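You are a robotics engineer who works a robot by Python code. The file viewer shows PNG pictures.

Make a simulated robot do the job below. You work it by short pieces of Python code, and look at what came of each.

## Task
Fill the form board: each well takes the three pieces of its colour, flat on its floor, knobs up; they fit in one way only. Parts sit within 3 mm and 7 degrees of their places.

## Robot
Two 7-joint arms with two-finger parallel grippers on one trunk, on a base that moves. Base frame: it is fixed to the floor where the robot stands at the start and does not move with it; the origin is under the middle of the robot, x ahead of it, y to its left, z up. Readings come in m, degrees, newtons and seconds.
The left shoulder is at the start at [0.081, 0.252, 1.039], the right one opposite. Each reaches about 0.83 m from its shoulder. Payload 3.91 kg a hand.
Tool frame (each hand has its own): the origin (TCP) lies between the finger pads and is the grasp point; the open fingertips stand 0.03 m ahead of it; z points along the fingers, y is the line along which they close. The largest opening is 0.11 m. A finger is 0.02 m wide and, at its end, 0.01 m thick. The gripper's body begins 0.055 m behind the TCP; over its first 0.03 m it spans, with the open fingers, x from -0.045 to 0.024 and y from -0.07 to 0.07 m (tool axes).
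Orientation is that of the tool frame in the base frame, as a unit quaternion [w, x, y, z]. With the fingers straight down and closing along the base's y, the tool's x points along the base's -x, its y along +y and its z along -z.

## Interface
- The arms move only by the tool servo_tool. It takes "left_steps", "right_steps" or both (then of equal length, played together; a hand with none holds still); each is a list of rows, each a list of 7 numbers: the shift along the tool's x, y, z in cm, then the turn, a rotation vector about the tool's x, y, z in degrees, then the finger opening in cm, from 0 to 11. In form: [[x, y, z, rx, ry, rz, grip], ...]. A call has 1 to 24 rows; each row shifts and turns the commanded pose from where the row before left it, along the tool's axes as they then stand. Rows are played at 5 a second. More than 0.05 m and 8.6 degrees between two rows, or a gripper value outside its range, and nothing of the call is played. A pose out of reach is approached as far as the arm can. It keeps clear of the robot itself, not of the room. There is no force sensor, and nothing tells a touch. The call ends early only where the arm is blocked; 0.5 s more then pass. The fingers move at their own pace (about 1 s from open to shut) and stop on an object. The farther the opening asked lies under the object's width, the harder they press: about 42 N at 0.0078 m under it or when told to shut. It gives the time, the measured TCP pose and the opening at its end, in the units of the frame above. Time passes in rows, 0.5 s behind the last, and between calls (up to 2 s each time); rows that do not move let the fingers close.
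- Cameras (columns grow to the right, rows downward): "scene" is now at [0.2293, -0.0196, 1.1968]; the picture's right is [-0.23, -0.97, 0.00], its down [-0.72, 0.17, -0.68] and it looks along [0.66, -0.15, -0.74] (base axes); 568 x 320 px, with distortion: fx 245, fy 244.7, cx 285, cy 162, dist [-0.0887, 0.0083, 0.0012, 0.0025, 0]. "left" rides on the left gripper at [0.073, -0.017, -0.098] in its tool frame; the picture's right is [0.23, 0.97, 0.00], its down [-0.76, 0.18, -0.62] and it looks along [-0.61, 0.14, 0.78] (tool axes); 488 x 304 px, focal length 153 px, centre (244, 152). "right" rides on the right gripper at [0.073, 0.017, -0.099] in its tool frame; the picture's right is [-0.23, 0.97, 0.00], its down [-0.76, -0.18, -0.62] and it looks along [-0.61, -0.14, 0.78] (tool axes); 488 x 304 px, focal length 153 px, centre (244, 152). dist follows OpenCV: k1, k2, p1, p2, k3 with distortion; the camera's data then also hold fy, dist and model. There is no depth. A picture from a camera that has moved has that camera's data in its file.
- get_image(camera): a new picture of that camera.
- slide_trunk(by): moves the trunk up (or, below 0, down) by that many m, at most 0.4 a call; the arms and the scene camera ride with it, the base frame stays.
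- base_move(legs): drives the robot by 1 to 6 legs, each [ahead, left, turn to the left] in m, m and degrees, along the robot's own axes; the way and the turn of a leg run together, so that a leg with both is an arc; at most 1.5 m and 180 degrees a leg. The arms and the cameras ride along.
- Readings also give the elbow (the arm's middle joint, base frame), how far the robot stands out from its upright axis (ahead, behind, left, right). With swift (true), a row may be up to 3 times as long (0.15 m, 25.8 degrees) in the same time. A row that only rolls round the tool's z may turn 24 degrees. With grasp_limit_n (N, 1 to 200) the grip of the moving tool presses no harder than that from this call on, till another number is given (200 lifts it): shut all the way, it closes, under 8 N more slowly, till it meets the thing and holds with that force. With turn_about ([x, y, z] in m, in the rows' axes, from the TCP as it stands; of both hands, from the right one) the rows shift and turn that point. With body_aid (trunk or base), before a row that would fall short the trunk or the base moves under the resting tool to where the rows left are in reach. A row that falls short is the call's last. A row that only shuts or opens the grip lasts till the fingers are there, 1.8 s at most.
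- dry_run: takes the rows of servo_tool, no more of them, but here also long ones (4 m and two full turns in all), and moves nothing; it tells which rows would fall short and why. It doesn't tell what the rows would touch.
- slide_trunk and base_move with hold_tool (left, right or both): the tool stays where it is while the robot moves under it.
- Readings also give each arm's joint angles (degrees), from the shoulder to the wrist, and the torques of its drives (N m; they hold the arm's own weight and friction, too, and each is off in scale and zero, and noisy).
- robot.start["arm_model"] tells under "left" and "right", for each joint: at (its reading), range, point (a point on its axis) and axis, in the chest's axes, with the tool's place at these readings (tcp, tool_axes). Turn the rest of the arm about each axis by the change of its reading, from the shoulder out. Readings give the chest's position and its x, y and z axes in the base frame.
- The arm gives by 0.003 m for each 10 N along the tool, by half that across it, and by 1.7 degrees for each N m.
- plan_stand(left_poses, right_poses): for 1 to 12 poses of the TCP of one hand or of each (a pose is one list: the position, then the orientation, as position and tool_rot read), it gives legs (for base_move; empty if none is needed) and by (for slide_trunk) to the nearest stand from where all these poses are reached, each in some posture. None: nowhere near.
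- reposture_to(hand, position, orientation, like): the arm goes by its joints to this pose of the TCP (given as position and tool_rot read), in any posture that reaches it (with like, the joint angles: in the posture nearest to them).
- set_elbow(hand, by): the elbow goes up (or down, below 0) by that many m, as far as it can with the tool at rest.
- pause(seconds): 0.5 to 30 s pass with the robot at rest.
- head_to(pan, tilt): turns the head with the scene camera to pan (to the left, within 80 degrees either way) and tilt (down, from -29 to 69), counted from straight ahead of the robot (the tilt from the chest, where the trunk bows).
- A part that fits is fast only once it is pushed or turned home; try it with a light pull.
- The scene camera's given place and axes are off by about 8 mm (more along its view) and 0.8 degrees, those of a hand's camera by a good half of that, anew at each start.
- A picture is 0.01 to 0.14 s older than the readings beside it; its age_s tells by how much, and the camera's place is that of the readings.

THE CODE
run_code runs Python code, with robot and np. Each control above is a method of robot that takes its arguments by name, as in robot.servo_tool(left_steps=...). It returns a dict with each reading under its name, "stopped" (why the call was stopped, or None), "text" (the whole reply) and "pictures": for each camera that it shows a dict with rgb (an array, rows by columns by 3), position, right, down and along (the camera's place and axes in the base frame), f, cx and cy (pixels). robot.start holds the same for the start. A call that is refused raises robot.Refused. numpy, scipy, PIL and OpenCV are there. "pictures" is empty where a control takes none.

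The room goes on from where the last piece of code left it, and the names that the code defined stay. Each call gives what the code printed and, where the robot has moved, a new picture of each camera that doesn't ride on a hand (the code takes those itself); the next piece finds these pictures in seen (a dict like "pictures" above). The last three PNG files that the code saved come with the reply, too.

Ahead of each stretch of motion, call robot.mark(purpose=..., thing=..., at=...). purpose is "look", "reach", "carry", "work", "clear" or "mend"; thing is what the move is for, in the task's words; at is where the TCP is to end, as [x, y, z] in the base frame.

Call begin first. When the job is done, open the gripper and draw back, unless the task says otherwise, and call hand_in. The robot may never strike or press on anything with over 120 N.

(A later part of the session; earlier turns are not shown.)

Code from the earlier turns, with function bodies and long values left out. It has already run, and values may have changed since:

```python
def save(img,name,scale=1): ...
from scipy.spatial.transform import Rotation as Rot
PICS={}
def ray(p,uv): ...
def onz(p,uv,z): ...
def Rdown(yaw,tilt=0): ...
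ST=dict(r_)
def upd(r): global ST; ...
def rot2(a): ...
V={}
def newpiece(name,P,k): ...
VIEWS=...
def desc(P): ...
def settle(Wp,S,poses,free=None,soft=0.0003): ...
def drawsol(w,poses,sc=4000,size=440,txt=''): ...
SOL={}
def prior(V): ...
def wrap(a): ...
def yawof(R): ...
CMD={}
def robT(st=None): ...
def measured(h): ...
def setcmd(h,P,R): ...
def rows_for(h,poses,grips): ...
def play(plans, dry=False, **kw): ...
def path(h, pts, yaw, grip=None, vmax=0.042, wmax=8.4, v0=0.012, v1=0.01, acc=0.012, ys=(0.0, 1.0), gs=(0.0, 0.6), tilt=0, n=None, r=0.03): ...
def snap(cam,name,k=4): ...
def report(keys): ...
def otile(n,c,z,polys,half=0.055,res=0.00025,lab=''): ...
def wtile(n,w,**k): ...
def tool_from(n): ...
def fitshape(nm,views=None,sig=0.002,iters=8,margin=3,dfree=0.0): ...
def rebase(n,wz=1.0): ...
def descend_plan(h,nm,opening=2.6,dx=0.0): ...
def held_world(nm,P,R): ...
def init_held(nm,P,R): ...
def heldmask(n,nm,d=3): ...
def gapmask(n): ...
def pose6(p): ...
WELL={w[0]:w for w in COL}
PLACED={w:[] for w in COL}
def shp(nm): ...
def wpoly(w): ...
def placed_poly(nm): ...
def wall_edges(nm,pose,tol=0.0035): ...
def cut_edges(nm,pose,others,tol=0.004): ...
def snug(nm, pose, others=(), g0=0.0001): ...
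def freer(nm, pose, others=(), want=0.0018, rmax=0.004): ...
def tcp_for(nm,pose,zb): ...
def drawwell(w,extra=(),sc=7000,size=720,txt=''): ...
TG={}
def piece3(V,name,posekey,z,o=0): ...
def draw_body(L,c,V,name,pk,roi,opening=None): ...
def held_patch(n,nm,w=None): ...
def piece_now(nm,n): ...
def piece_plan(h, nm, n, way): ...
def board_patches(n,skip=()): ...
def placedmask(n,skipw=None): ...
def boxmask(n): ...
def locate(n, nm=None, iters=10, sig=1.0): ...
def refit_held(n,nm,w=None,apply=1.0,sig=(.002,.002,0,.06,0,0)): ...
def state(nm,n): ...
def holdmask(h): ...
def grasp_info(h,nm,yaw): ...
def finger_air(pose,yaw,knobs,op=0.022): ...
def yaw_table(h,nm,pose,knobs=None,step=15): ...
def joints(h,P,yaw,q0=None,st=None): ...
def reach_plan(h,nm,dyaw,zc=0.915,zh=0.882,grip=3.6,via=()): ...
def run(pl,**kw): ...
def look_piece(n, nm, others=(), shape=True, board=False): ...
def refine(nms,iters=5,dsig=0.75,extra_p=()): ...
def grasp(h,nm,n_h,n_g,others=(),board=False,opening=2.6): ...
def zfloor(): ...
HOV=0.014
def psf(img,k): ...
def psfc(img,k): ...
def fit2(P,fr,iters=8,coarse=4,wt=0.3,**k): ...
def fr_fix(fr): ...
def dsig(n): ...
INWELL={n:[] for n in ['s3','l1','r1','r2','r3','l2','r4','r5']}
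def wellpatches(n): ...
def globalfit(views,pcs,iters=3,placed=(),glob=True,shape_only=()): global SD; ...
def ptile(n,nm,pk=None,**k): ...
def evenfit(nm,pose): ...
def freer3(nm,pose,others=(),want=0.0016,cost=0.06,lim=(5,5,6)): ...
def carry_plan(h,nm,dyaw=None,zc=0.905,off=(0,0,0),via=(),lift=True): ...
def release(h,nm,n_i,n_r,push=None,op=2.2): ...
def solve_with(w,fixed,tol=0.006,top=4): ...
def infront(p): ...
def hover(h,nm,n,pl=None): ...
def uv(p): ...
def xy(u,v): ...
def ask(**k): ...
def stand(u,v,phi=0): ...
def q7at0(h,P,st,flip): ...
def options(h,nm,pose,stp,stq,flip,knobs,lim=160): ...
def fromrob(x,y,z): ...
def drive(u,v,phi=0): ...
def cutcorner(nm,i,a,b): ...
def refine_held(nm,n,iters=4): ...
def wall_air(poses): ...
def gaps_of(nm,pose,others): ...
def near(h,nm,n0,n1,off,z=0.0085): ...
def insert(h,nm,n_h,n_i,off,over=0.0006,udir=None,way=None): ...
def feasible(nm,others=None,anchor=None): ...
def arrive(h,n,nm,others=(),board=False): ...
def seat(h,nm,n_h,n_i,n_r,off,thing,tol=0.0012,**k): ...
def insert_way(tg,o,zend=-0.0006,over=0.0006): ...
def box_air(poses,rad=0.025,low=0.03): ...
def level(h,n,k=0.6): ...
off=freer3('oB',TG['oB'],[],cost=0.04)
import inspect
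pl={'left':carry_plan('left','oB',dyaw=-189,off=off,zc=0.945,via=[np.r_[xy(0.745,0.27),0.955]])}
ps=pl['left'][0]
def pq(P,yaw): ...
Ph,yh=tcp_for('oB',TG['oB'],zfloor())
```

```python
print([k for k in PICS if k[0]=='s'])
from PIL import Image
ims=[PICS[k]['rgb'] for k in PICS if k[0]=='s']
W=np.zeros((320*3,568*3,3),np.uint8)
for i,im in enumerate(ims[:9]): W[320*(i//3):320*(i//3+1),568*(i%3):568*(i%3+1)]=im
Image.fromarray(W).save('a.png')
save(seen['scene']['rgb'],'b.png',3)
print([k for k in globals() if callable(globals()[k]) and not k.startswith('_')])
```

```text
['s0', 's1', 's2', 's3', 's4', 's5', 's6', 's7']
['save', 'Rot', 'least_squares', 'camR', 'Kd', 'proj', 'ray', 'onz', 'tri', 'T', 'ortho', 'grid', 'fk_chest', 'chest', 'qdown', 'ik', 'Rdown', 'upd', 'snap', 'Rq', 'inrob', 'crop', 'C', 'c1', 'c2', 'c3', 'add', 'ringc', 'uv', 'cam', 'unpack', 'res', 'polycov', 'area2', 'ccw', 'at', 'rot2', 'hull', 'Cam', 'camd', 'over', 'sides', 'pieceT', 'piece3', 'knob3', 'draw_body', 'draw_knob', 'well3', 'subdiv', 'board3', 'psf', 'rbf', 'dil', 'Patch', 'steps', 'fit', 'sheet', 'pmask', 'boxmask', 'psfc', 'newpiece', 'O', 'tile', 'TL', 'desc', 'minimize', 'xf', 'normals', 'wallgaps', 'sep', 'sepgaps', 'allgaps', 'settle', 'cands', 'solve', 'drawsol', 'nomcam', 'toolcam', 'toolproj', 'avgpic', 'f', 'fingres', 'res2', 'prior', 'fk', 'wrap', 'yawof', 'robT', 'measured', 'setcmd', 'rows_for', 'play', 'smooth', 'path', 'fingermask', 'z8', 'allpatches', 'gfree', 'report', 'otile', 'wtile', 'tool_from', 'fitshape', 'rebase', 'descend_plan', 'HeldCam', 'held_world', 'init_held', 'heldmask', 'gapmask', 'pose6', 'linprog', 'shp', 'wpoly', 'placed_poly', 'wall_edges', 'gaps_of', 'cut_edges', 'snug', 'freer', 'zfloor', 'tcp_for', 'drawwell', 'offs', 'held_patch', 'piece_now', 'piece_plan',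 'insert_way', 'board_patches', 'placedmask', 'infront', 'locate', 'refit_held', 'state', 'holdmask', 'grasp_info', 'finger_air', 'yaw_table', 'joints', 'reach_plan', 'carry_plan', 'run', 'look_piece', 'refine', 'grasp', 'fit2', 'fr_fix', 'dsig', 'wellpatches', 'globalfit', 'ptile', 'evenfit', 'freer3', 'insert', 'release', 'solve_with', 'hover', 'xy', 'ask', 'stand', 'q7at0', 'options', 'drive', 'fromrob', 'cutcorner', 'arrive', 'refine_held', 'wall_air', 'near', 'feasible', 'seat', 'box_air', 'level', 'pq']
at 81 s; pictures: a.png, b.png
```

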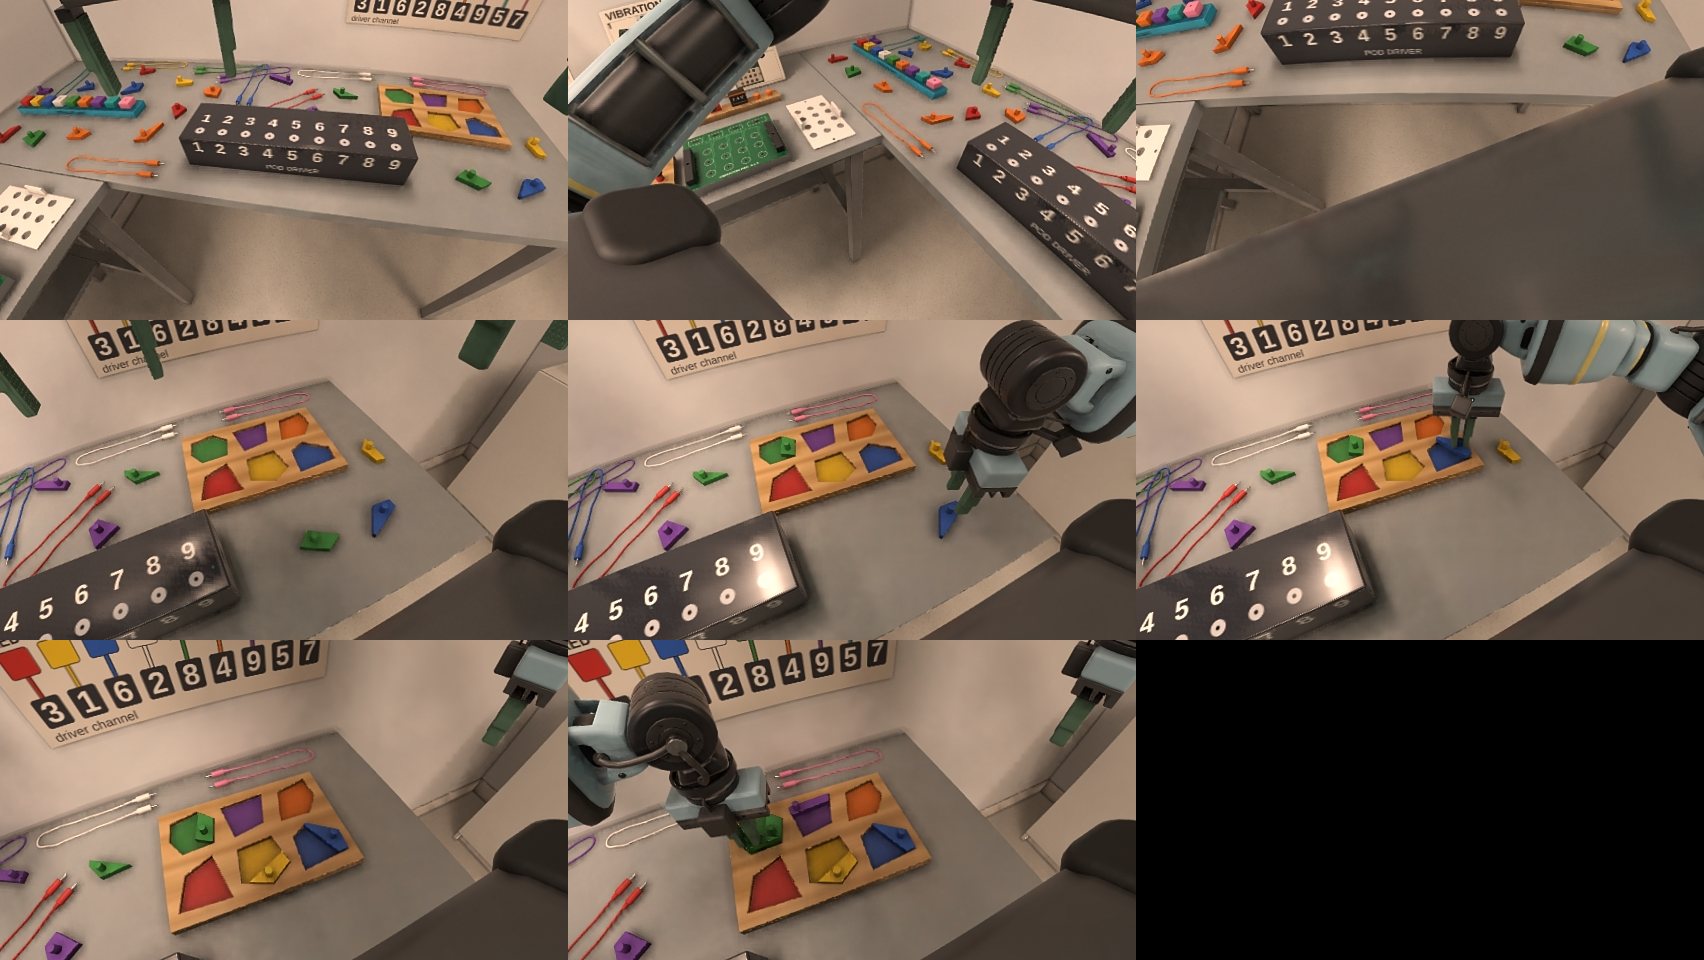

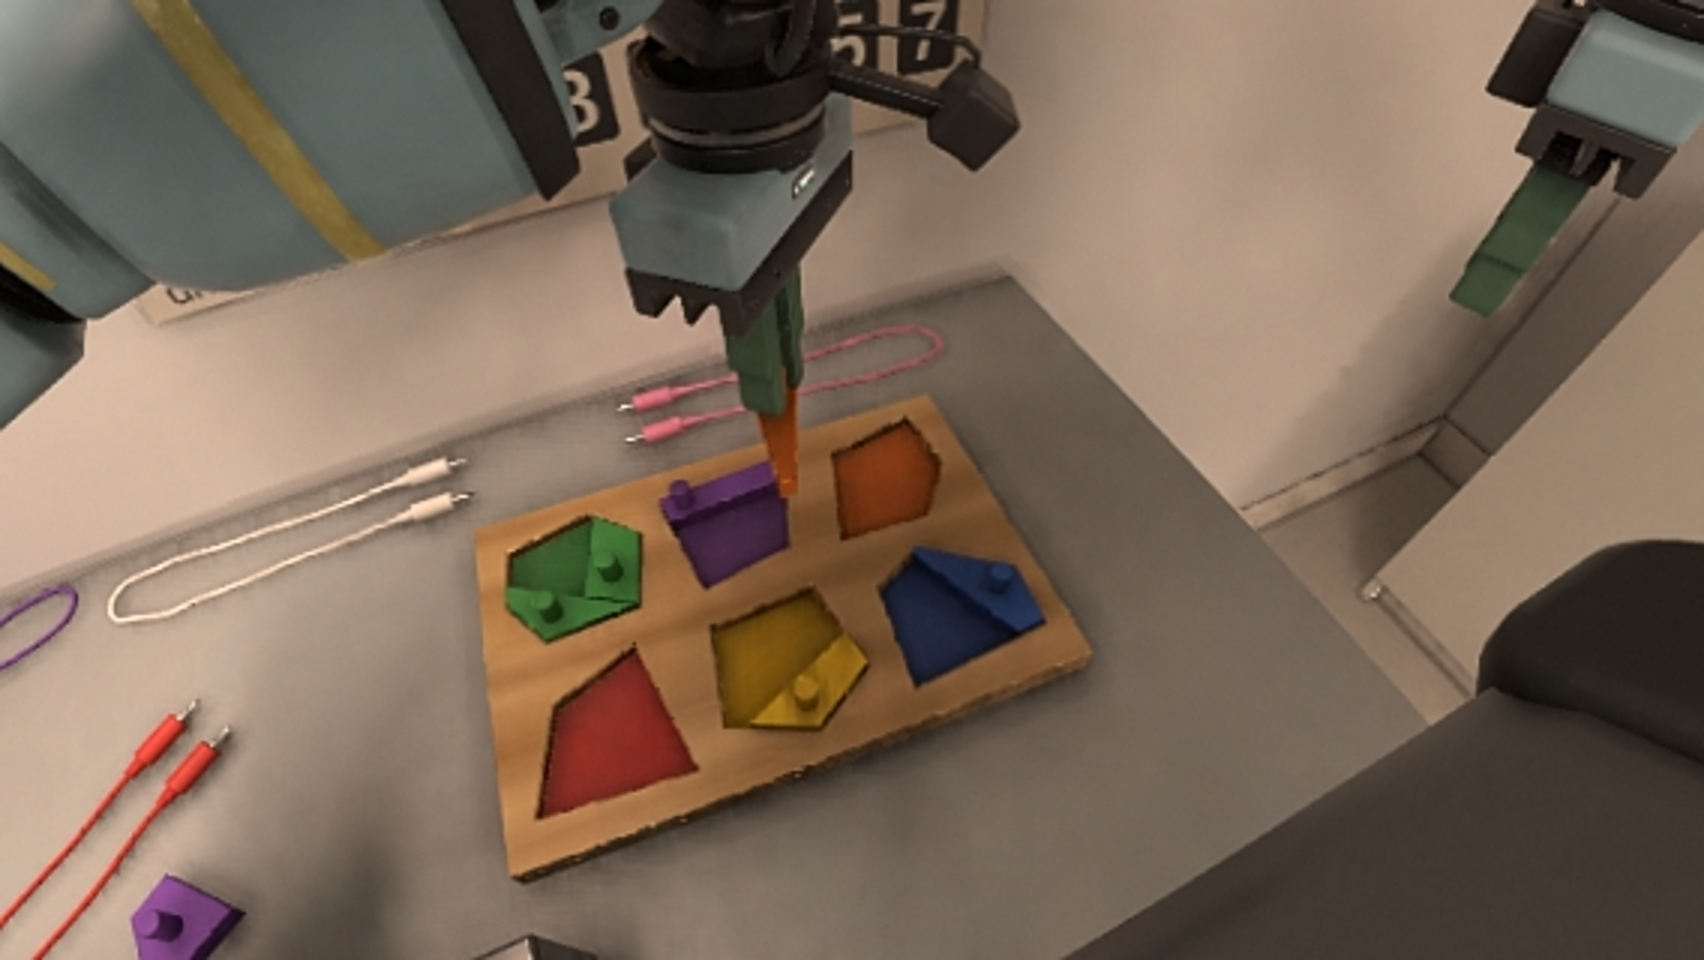

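```python
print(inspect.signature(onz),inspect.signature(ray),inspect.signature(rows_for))
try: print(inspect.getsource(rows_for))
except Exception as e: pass
s=open('lib.py').read();print(s[:2500])
import subprocess
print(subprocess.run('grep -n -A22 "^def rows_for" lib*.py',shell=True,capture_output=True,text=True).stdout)
im=PICS['s0']['rgb'][200:320,380:568];save(im,'a.png',6)
```

```text
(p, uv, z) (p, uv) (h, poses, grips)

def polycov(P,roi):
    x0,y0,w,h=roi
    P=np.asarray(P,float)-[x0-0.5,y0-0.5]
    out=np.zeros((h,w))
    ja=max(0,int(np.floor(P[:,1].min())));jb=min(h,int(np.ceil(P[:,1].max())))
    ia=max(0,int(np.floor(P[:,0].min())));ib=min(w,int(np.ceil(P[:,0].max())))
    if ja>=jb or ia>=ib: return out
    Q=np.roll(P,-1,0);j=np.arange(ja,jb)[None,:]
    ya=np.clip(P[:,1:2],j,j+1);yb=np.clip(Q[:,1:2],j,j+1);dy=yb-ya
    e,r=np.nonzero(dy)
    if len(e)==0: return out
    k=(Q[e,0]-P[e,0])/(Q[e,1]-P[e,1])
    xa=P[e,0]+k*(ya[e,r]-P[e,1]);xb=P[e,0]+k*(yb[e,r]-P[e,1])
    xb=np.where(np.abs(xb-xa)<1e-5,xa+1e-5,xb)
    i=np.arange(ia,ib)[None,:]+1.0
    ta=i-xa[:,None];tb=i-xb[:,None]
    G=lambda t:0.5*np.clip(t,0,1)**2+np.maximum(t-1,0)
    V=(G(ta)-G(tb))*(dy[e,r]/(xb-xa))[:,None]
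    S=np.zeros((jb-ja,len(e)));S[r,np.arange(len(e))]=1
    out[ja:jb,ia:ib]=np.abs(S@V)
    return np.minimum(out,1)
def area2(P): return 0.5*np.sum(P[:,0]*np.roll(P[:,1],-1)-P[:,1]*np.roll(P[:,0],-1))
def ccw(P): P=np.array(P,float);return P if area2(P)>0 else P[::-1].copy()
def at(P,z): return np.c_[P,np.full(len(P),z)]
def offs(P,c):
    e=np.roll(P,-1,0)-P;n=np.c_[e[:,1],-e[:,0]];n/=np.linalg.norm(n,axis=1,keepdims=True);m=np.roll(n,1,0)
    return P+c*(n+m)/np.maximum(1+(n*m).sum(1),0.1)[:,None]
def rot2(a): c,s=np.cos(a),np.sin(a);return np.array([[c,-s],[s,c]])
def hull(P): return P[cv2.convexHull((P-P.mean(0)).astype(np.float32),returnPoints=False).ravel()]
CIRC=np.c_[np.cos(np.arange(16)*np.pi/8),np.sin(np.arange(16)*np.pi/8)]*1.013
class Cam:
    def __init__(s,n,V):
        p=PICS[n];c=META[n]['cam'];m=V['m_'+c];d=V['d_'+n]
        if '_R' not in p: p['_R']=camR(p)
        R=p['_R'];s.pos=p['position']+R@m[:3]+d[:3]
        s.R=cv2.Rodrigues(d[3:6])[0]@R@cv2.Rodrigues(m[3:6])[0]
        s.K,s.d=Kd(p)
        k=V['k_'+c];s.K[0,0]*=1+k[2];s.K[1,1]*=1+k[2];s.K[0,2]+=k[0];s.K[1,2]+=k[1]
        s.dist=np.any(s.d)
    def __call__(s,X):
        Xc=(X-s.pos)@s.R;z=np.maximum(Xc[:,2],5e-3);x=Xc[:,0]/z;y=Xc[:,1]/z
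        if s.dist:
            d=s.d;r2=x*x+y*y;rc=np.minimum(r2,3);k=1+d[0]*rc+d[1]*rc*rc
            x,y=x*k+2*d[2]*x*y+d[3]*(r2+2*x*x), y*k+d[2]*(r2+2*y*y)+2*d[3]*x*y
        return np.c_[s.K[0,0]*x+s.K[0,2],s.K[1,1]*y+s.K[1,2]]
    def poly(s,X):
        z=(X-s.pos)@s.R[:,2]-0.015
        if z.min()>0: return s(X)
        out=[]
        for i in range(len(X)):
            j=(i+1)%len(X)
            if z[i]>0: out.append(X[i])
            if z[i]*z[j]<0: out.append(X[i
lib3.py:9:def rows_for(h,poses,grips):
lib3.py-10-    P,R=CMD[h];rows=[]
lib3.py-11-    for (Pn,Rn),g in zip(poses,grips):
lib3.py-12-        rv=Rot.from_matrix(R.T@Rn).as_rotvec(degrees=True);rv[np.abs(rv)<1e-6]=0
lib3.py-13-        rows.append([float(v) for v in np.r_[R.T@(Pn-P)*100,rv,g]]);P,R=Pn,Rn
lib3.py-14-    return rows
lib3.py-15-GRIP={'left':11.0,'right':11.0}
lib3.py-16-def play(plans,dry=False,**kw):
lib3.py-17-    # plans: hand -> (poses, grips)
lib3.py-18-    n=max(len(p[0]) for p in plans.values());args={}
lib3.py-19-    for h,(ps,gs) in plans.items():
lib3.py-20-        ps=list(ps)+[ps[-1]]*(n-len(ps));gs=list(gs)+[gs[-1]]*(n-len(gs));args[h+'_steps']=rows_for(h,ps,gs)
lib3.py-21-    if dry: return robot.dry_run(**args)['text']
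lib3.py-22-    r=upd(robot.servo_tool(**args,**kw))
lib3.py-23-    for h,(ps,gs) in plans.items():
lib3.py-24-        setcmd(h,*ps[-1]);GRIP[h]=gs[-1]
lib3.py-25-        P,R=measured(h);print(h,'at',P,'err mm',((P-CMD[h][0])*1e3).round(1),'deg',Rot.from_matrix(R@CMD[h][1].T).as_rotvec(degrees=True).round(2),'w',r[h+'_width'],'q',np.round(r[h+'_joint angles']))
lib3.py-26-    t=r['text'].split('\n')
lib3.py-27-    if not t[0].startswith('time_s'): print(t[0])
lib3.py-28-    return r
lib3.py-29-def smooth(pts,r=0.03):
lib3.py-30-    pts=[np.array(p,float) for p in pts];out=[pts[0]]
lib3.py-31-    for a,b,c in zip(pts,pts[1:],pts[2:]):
at 81 s; pictures: a.png
```

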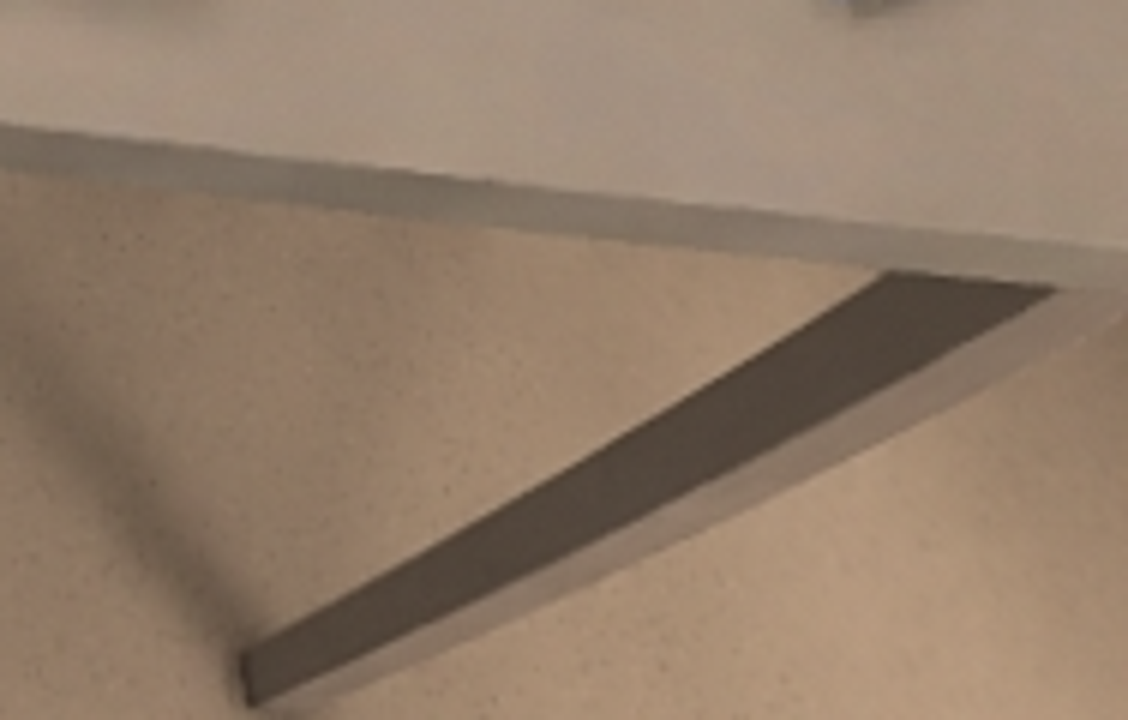

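```python
p=PICS['s0']
for px in [(380+243/6,200+655/6),(380+250/6,200+705/6)]:
    print('leg foot',uv(onz(p,px,0.0)))
print('leg top',uv(onz(p,(380+1057/6,200+288/6),0.6)))
p=seen['scene']
for px in [(457,198),(490,232),(481,140)]: print('cab',uv(onz(p,px,0.0)),uv(onz(p,px,0.1)))
print('table right edge',uv(onz(p,(337,92),0.799)),uv(onz(p,(476,240),0.799)))
def inrobxy(P):
    t,R=robT();return R.T@(np.r_[P[:2],0]-t)
def dry_to(h,pts_rob,yaw=None):
    # pts_rob: list of robot-frame (x,y,z)
    R_=CMD[h][1] if yaw is None else Rdown(yaw)
    ps=[(fromrob(*p),R_) for p in pts_rob]
    return play({h:(ps,[0.0]*len(ps))},dry=True)
for x in (0.36,0.40,0.44,0.48,0.52,0.56):
    row=[]
    for y in (0.05,0,-0.04,-0.08,-0.12,-0.16,-0.2,-0.24):
        t=dry_to('left',[(x,y,0.93),(x,y,0.853)])
        row.append('ok ' if t.startswith('every') else ('body' if 'body' in t.split(';')[0] else 'far'))
    print(x,row)
```

```text
Traceback (most recent call last):
  File "code82", line 3, in <module>
    print('leg foot',uv(onz(p,px,0.0)))
                     ~~^^^^^^^^^^^^^^^
  File "code54", line 4, in uv
    def uv(p): return np.array(p[:2])@Rt2
                      ~~~~~~~~~~~~~~~^~~~
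ValueError: matmul: Input operand 1 has a mismatch in its core dimension 0, with gufunc signature (n?,k),(k,m?)->(n?,m?) (size 2 is different from 3)
at 81 s; pictures: none, as the robot has not moved
```

```python
oz=lambda p,px,z: np.ravel(onz(p,px,z))
p=PICS['s0']
for px in [(380+243/6,200+655/6),(380+250/6,200+705/6)]:
    print('leg foot',uv(oz(p,px,0.0)))
print('leg top',uv(oz(p,(380+1057/6,200+288/6),0.6)))
p=seen['scene']
for px in [(457,198),(490,232),(481,140)]: print('cab',uv(oz(p,px,0.0)),uv(oz(p,px,0.1)))
print('table right edge',uv(oz(p,(337,92),0.799)),uv(oz(p,(476,240),0.799)))
def inrobxy(P):
    t,R=robT();return R.T@(np.r_[P[:2],0]-t)
def dry_to(h,pts_rob,yaw=None):
    # pts_rob: list of robot-frame (x,y,z)
    R_=CMD[h][1] if yaw is None else Rdown(yaw)
    ps=[(fromrob(*p),R_) for p in pts_rob]
    return play({h:(ps,[0.0]*len(ps))},dry=True)
for x in (0.36,0.40,0.44,0.48,0.52,0.56):
    row=[]
    for y in (0.05,0,-0.04,-0.08,-0.12,-0.16,-0.2,-0.24):
        t=dry_to('left',[(x,y,0.93),(x,y,0.853)])
        row.append('ok ' if t.startswith('every') else ('body' if 'body' in t.split(';')[0] else 'far'))
    print(x,row)
```

```text
leg foot [ 0.522  -0.4924]
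leg foot [ 0.4879 -0.492 ]
leg top [ 0.5591 -0.634 ]
cab [ 0.7717 -1.3764] [ 0.7559 -1.2775]
cab [ 0.5374 -1.3813] [ 0.5412 -1.282 ]
cab [ 1.0238 -1.9258] [ 0.9867 -1.7806]
table right edge [ 1.0134 -0.5522] [ 0.5705 -0.5522]
0.36 ['ok ', 'ok ', 'ok ', 'ok ', 'ok ', 'ok ', 'body', 'body']
0.4 ['ok ', 'ok ', 'ok ', 'ok ', 'ok ', 'ok ', 'body', 'body']
0.44 ['ok ', 'ok ', 'ok ', 'ok ', 'ok ', 'ok ', 'body', 'body']
0.48 ['ok ', 'ok ', 'ok ', 'ok ', 'ok ', 'body', 'body', 'body']
0.52 ['ok ', 'ok ', 'ok ', 'ok ', 'ok ', 'body', 'body', 'body']
0.56 ['ok ', 'ok ', 'ok ', 'ok ', 'body', 'body', 'body', 'body']
at 81 s; pictures: scene
```

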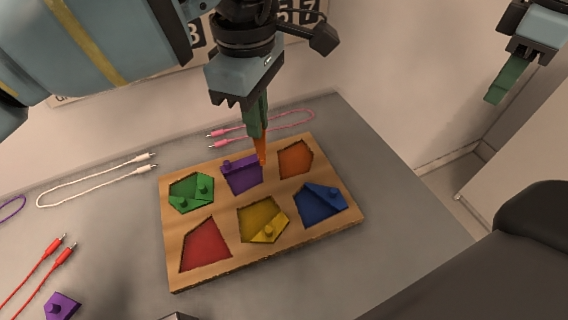

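```python
def torob(Pw,st):
    u,v,phi=st;q=rot2(-np.radians(phi))@(uv(Pw)-[u,v]);return np.r_[q,Pw[2]]
def dry_seq(h,seq,st):
    # seq of (world P, world yaw unwrapped from the present yaw), for a hypothetical stand
    ps=[];dphi=ST['robot x, y, heading'][2]+21.9-st[2];y0=yawof(CMD[h][1]);P0=CMD[h][0]
    for P_,y in seq:
        P1=fromrob(*torob(P_,st));y1=y+dphi;k=int(abs(y1-y0)//150)+1
        for j in range(1,k+1): ps.append((P0+(P1-P0)*j/k,Rdown(y0+(y1-y0)*j/k)))
        P0,y0=P1,y1
    t=play({h:(ps,[0.0]*len(ps))},dry=True);return 'ok' if t.startswith('every') else t[:170]
LET={'A':0,'B':1,'C':2}
for st in [(0.367,-0.164,-12),(0.367,-0.164,-15)]:
    print(st)
    for nm,y in [('pA',50),('oA',170),('yB',110),('oC',170),('rA',80)]:
        p=V['p_'+nm][:2];print(' pick',nm,dry_seq('left',[(np.r_[p,0.95],y),(np.r_[p,0.841],y)],st))
    for nm,y in [('oB',10),('pA',196),('oA',54),('yB',200),('oC',157),('bB',20),('bC',143),('rA',24)]:
        p=SOL[WELL[nm[0]]][LET[nm[1]]][:2];print(' place',nm,dry_seq('left',[(np.r_[p,0.94],y),(np.r_[p,0.852],y)],st))
```

```text
(0.367, -0.164, -12)
 pick pA left hand would fall short: row 2 (row 2: joint 4 at its end (1 is at the shoulder); short by 0.049 m and 0.0 degrees; the last pose is in reach with the trunk moved by 0
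 pick oA ok
 pick yB ok
 pick oC left hand would fall short: row 1, 2 (row 1: joint 4 at its end (1 is at the shoulder); short by 0.128 m and 19.0 degrees; another posture of the arm reaches the last pos
 pick rA ok
 place oB ok
 place pA ok
 place oA ok
 place yB ok
 place oC ok
 place bB ok
 place bC ok
 place rA ok
(0.367, -0.164, -15)
 pick pA left hand would fall short: row 2 (row 2: joint 4 at its end (1 is at the shoulder); short by 0.097 m and 0.0 degrees; the last pose is in reach with the trunk moved by 0
 pick oA ok
 pick yB ok
 pick oC left hand would fall short: row 1, 2, 3 (row 1: joint 4 at its end (1 is at the shoulder); short by 0.166 m and 25.0 degrees; another posture of the arm reaches the last 
 pick rA ok
 place oB ok
 place pA ok
 place oA ok
 place yB ok
 place oC ok
 place bB ok
 place bC ok
 place rA ok
at 81 s; pictures: scene
```

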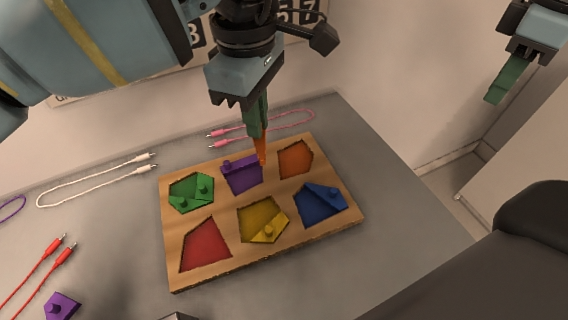

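```python
robot.mark(purpose="carry",thing="orange piece",at=[float(TG['oB'][0]),float(TG['oB'][1]),0.853])
t0,R0=robT()
r=upd(robot.base_move(legs=[[0.0,0.0,-12.0]],hold_tool='left'));t1,R1=robT()
print(r['text'].split('\n')[0], r['stopped'])
P_,R_=CMD['right'];Pm,Rm=measured('right');setcmd('right',np.r_[Pm[:2],P_[2]],R1@R0.T@R_)
Pm,Rm=measured('left');print('left now',Pm,'was',CMD['left'][0],Rot.from_matrix(Rm@CMD['left'][1].T).as_rotvec(degrees=True).round(2),ST['left_joint angles'])
print('base',uv(ST['robot x, y, heading']).round(4),round(ST['robot x, y, heading'][2]+21.9,1),'t',ST['time_s'])
snap('left','l18');save(PICS['l18']['rgb'],'b.png',3)
```

```text
time_s: 84.0 None
left now [ 0.68   -0.5752  0.9427] was [ 0.6824 -0.5789  0.9458] [ 0.    0.   -0.09] [130.4, 10.2, -82.5, 88.8, -83.4, 98.8, -44.1]
base [ 0.3617 -0.1653] -11.8 t 84.0
at 84 s; pictures: scene, b.png
```

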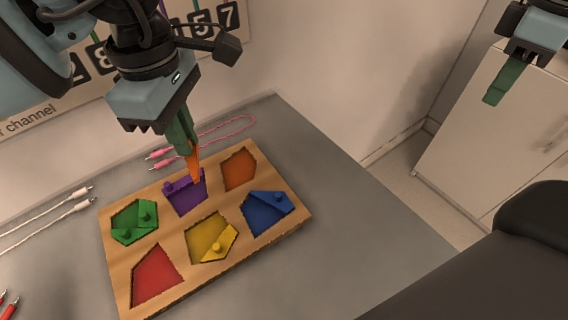

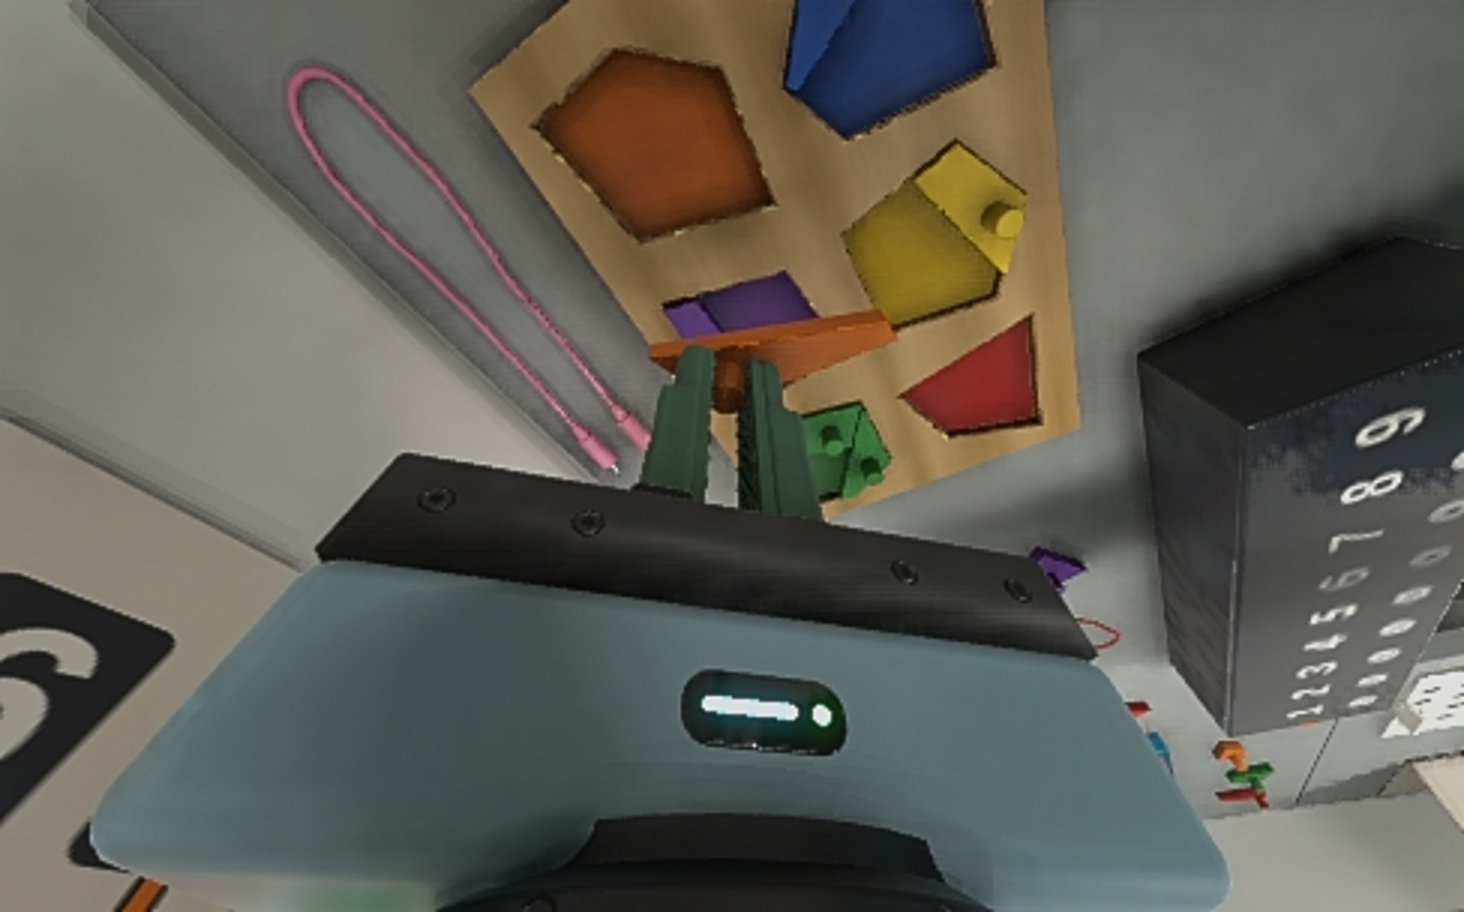

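```python
INWELL['l18']=sum(PLACED.values(),[])
P=locate('l18','oB',sig=1.5)
print(pose6(V['d_l18']))
rebase('l18',wz=0.7)
Ph,yh=tcp_for('oB',TG['oB']+off,zfloor()+HOV);dy=wrap(yh-yawof(CMD['left'][1]))
pl={'left':path('left',[np.r_[Ph[:2],0.92],Ph],dy,ys=(0,0.02),r=0.03)}
P=hover('left','oB','l19',pl)
```

```text
l18 d [-0.62  1.01 -0.42 -0.12 -0.05  0.05] sd [0.1  0.19 0.09 0.04 0.02 0.02] rms ['g6.2', 'p5.7', 'o6.7', 'r6.8', 'y6.2', 'b7.4', 'b2.9']
[-0.76  1.32 -0.42 -0.13 -0.05  0.13]
rebase left [-2.73  4.15 -3.59] rot [-0.12 -0.05 -0.12]
5 rows
left at [ 0.6735 -0.6278  0.8664] err mm [ 1.1  1.1 -2. ] deg [ 0.11  0.01 -0.21] w 0.0109 q [124.   1. -87.  77. -90.  93. -62.]
l19 d [-0.87  0.84 -1.24 -0.07 -0.09  0.06] sd [0.06 0.05 0.07 0.02 0.02 0.01] rms ['g8.8', 'p6.0', 'o5.8', 'r5.9', 'y8.8', 'b6.8', 'b3.9']
held [  0.27  -0.21  -0.59 159.73   0.     0.  ] -> [ -0.04  -0.22  -0.59 159.74   0.     0.  ] sd [0.06 0.1  0.   0.09 0.   0.  ] rms 5.4
oB from target mm [-3.1  -2.82] deg -3.05 above floor 12.29 tilt [-0.17 -0.03] gaps [1.11 1.23 1.49 2.08 3.79] tcp-cmd [-0.38  0.81 -1.71]
at 85 s; pictures: scene, v.png, b.png
```

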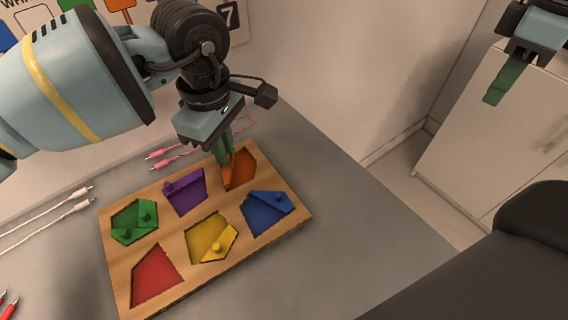

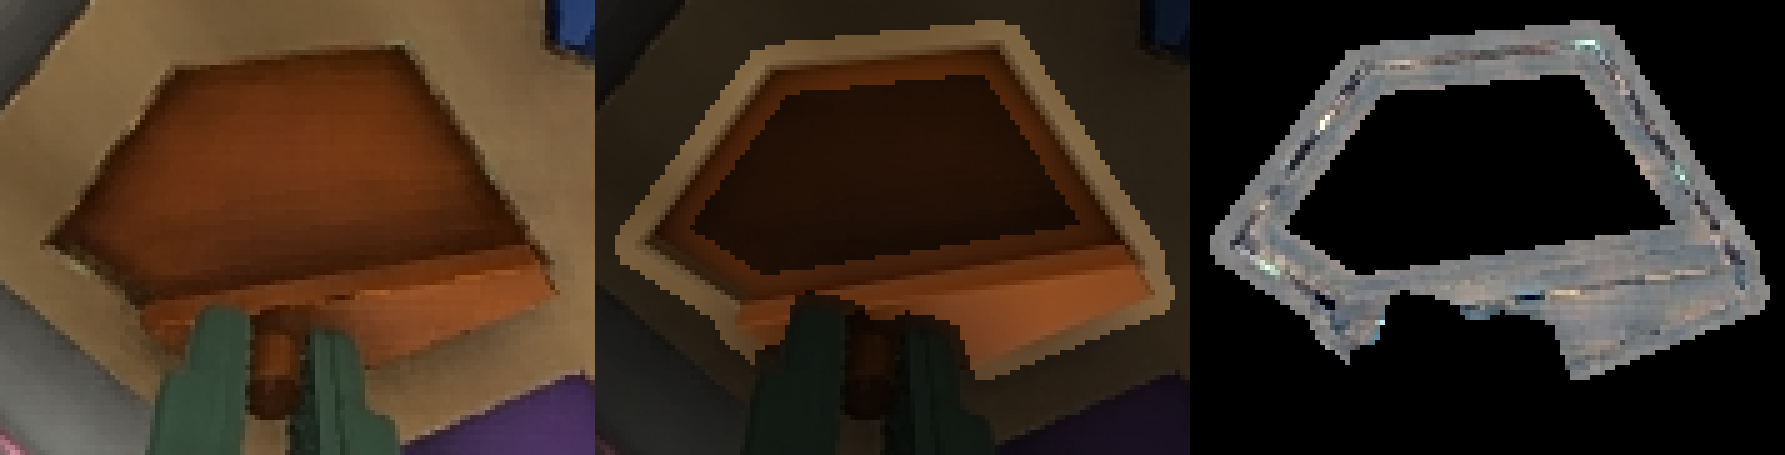

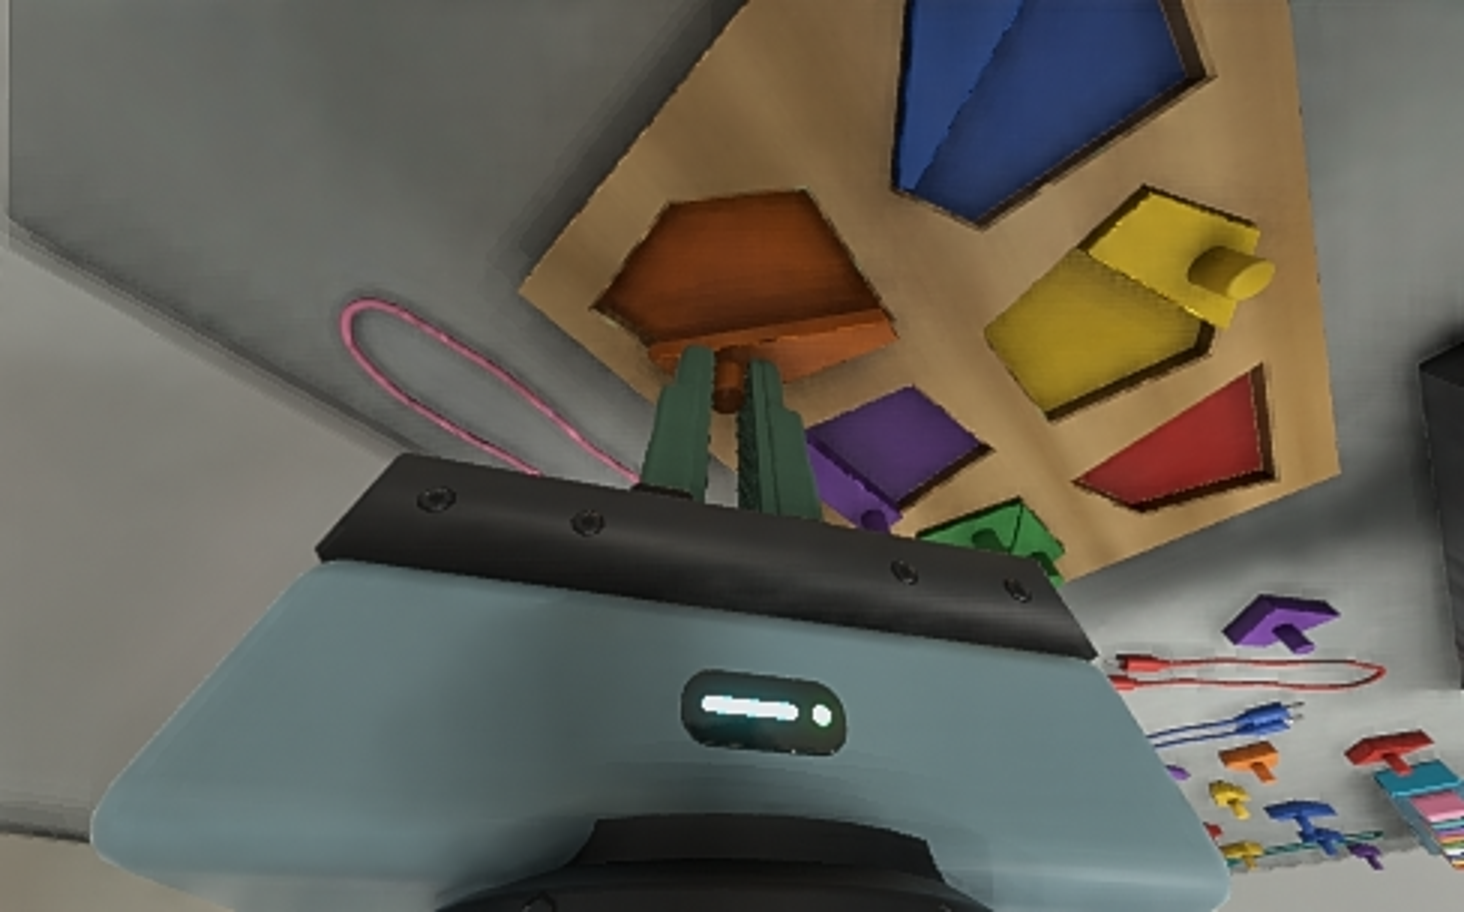

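```python
ok=seat('left','oB','l19','l20','l21',off,'orange piece')
```

```text
left at [ 0.6769 -0.6246  0.8546] err mm [ 1.   1.  -0.9] deg [-0.02  0.23 -0.03] w 0.0109 q [123.   2. -88.  78. -91.  92. -59.]
l20 d [-0.54 -0.12  1.03 -0.14 -0.12  0.09] sd [0.05 0.05 0.07 0.02 0.02 0.01] rms ['g8.7', 'p6.0', 'o5.1', 'r5.9', 'y8.1', 'b6.8', 'b3.5']
held [  0.27  -0.21  -0.59 159.73   0.     0.  ] -> [  0.15  -0.14  -0.59 159.64   0.     0.  ] sd [0.06 0.09 0.   0.09 0.   0.  ] rms 4.7
oB from target mm [-0.14  0.06] deg 0.12 above floor 0.51 tilt [0.04 0.15] gaps [0.13 0.21 0.26 0.26 1.41] tcp-cmd [-0.74  0.54 -0.6 ]
left at [ 0.6777 -0.6239  0.855 ] err mm [ 1.8  1.7 -0.5] deg [-0.02  0.23  0.08] w 0.0215 q [123.   2. -88.  78. -91.  92. -59.]
l21 d [ 0.7   0.74 -0.07 -0.17 -0.1  -0.07] sd [0.05 0.04 0.06 0.02 0.02 0.01] rms ['g11.7', 'p6.2', 'o5.9', 'r6.7', 'y8.8', 'b7.1', 'b3.9']
let go: moved [-0.18  0.01  0.    0.14  0.    0.  ] from target [-0.32  0.08] 0.26 gaps [0.22 0.34 0.46 0.51 1.18 1.27] tcp moved [ 0.93  0.32 -0.05]
at 88 s; pictures: scene, v.png
```

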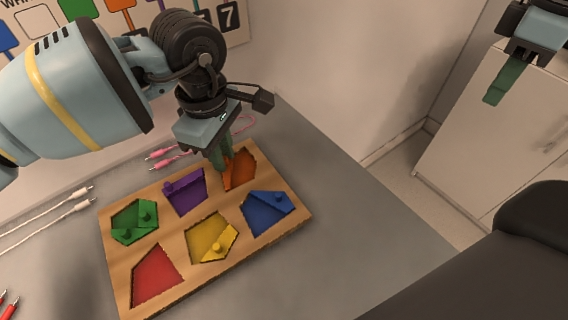

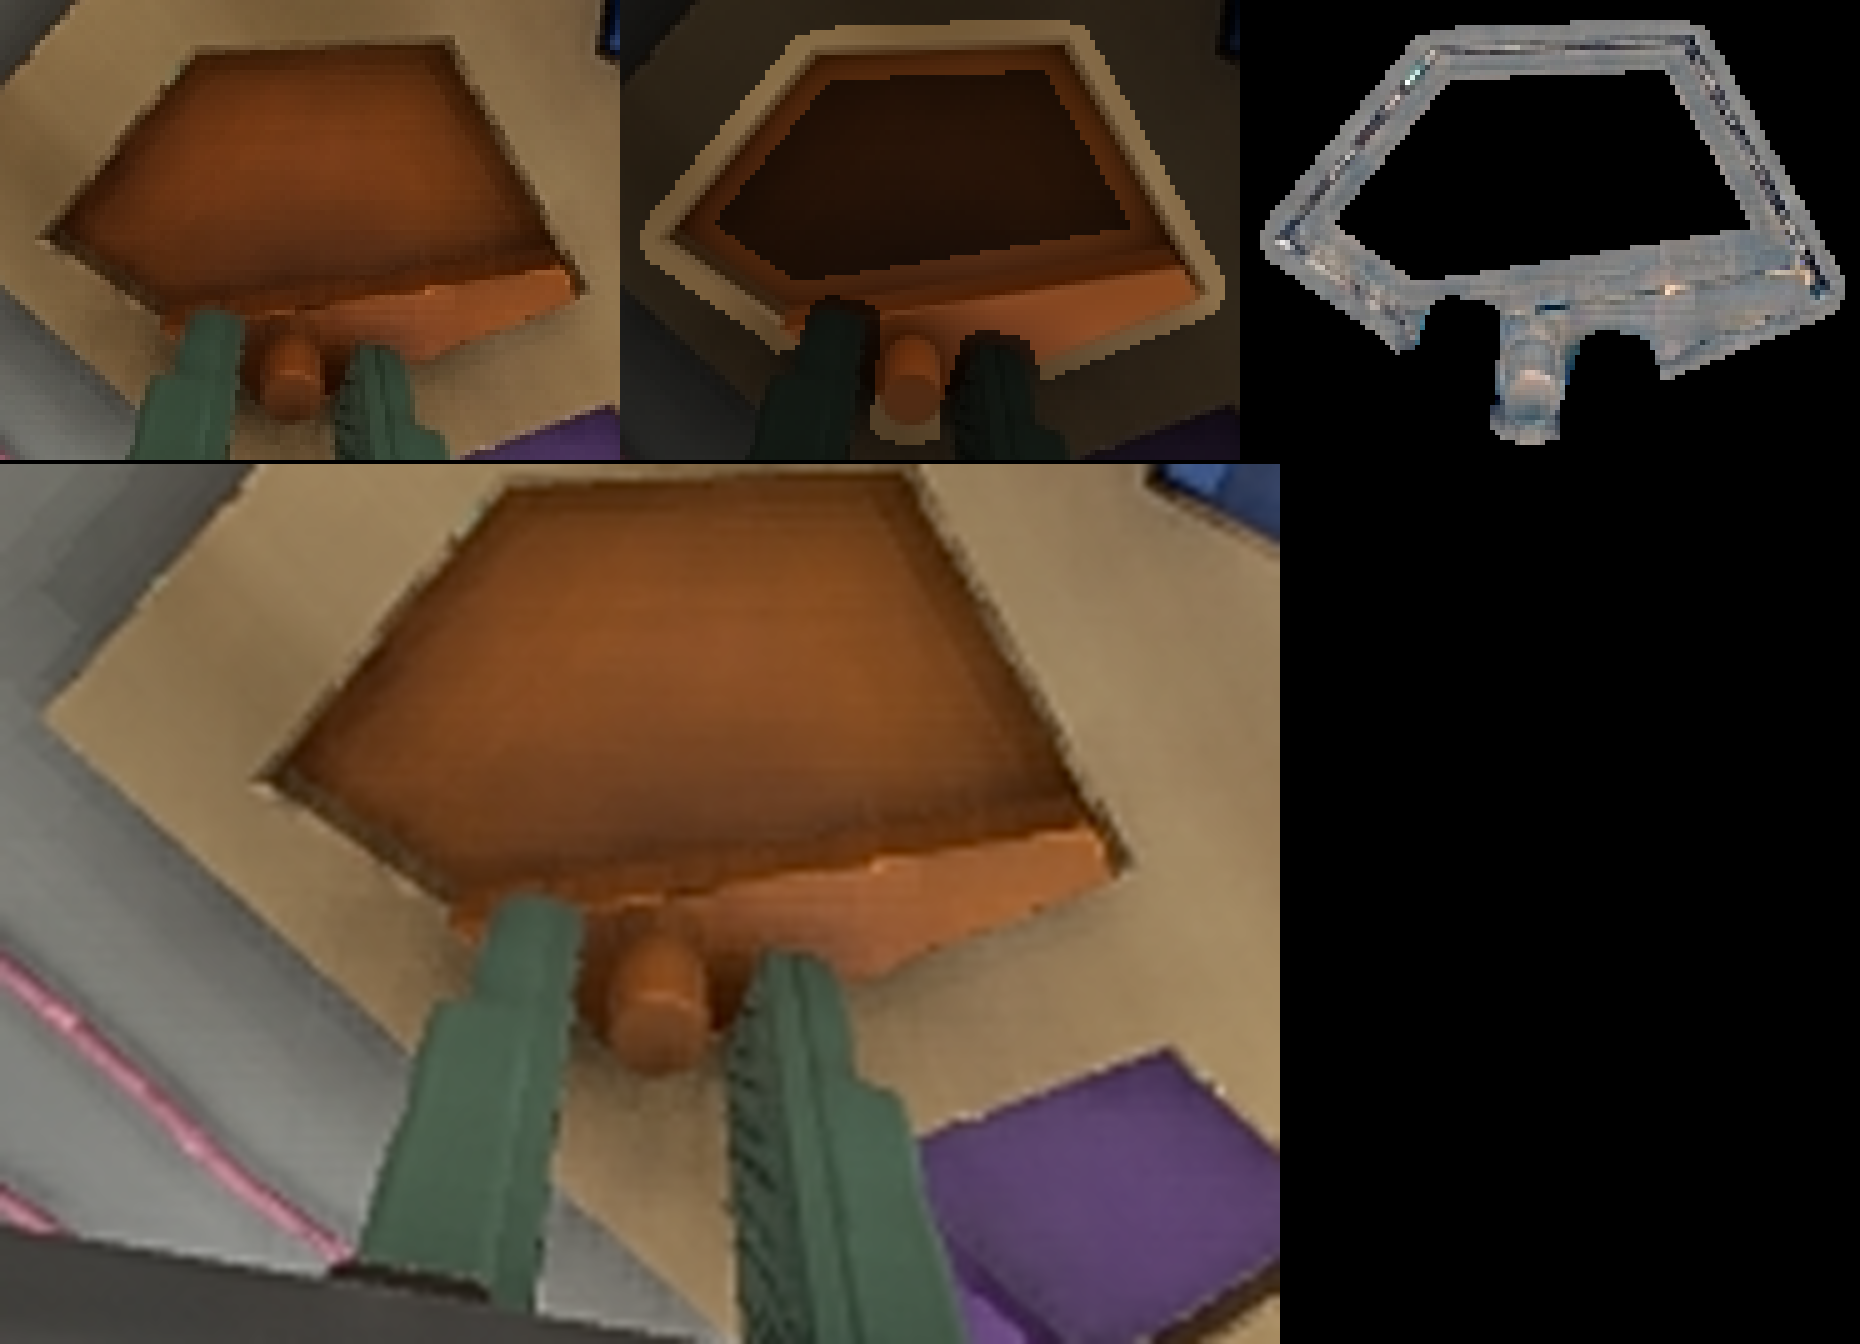

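```python
yaw_table('left','oA',SOL['orange'][0])
for nm in ('oA','oC','oB'): print(nm,desc(V['s_'+nm]),VIEWS[nm])
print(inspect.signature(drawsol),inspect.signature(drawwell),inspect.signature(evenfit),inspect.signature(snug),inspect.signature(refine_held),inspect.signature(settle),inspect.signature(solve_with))
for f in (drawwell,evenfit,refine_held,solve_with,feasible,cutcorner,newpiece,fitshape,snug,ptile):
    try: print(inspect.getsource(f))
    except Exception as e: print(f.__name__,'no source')
```

```text
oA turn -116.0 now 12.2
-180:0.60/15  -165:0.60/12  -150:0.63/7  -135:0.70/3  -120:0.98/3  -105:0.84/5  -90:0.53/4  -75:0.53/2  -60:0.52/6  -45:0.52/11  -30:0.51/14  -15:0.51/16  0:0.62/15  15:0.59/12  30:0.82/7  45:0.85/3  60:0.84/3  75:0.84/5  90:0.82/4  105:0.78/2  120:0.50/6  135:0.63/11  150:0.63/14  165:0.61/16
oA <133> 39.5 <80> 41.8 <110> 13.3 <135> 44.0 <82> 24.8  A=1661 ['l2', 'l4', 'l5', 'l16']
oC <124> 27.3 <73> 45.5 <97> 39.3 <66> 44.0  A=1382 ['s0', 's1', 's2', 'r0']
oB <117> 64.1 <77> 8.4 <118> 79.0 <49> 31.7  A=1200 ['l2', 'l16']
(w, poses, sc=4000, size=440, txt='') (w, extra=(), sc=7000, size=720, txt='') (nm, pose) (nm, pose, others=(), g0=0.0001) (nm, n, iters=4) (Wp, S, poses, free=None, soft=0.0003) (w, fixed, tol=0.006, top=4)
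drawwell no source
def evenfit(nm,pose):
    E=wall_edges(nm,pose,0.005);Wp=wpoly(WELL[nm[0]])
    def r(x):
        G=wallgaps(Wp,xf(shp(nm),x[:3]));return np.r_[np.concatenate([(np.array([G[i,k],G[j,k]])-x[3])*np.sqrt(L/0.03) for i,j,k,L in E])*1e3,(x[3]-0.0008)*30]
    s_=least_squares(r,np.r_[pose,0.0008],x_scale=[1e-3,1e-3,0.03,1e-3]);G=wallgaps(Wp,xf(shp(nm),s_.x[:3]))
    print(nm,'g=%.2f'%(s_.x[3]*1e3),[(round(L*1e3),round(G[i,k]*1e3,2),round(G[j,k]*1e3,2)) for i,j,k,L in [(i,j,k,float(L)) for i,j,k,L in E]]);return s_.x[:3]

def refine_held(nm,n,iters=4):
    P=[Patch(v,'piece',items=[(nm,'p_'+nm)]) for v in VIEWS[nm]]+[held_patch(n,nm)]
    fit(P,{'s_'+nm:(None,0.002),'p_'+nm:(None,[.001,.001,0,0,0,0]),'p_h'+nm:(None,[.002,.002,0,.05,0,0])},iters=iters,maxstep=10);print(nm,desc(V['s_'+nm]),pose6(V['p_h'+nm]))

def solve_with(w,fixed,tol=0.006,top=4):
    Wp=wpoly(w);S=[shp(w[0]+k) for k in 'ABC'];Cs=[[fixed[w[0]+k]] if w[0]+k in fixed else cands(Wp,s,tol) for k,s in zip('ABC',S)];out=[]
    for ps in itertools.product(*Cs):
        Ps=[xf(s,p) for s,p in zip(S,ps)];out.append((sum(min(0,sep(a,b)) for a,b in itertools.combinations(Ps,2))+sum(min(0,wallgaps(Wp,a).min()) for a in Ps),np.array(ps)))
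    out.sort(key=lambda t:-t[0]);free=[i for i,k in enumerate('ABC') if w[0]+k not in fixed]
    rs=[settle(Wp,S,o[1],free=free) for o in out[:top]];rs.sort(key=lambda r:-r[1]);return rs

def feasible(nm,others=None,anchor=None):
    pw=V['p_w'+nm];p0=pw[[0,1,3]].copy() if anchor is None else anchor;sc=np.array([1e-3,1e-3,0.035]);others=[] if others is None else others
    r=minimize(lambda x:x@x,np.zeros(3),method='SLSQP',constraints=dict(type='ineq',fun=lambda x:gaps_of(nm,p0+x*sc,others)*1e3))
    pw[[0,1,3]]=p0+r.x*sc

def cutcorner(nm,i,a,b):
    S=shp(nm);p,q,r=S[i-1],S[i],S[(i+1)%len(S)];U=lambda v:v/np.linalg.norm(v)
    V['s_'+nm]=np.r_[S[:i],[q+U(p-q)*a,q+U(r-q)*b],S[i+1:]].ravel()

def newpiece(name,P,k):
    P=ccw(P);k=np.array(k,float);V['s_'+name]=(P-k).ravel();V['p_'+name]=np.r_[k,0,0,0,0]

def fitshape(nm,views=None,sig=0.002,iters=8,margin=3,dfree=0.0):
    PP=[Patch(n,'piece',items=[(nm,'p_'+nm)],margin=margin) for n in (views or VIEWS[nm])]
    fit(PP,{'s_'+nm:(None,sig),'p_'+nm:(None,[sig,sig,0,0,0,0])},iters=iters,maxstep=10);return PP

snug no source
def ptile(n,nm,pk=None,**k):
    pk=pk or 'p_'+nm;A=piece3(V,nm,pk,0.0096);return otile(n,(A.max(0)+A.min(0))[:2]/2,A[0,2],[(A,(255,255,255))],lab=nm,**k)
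at 88 s; pictures: none, as the robot has not moved
```

```python
rebase('l21',wz=0.7);level('left','l21')
pl={'left':reach_plan('left','oA',dyaw=155-yawof(CMD['left'][1]),zc=0.93,via=[np.r_[xy(0.85,0.05),0.935]])}
ps=pl['left'][0];print(len(ps),wall_air(ps),box_air(ps));print(play(pl,dry=True) if len(ps)<=24 else 'long')
for P,R in ps: print(uv(P).round(3),round(P[2],3),round(yawof(R),1),end=' | ')
```

```text
rebase left [ 0.19  0.86 -0.65] rot [-0.17  0.03 -0.05]
21 (0.07, 0.614) 0.06
every row is in reach
[ 0.86  -0.327] 0.874 12.2 | [ 0.86  -0.327] 0.905 14.8 | [ 0.86  -0.299] 0.929 20.9 | [ 0.858 -0.257] 0.931 27.7 | [ 0.857 -0.215] 0.931 35.1 | [ 0.856 -0.173] 0.932 42.9 | [ 0.855 -0.131] 0.933 51.2 | [ 0.854 -0.09 ] 0.933 59.6 | [ 0.853 -0.05 ] 0.934 68.0 | [ 0.852 -0.01 ] 0.934 76.3 | [0.851 0.029] 0.935 84.7 | [0.848 0.068] 0.935 93.1 | [0.843 0.107] 0.934 101.5 | [0.839 0.147] 0.933 109.9 | [0.834 0.189] 0.933 118.3 | [0.829 0.23 ] 0.932 126.5 | [0.825 0.272] 0.932 134.2 | [0.82  0.314] 0.931 141.4 | [0.815 0.354] 0.925 147.9 | [0.813 0.369] 0.901 152.4 | [0.813 0.369] 0.882 155.0 |
at 88 s; pictures: scene
```

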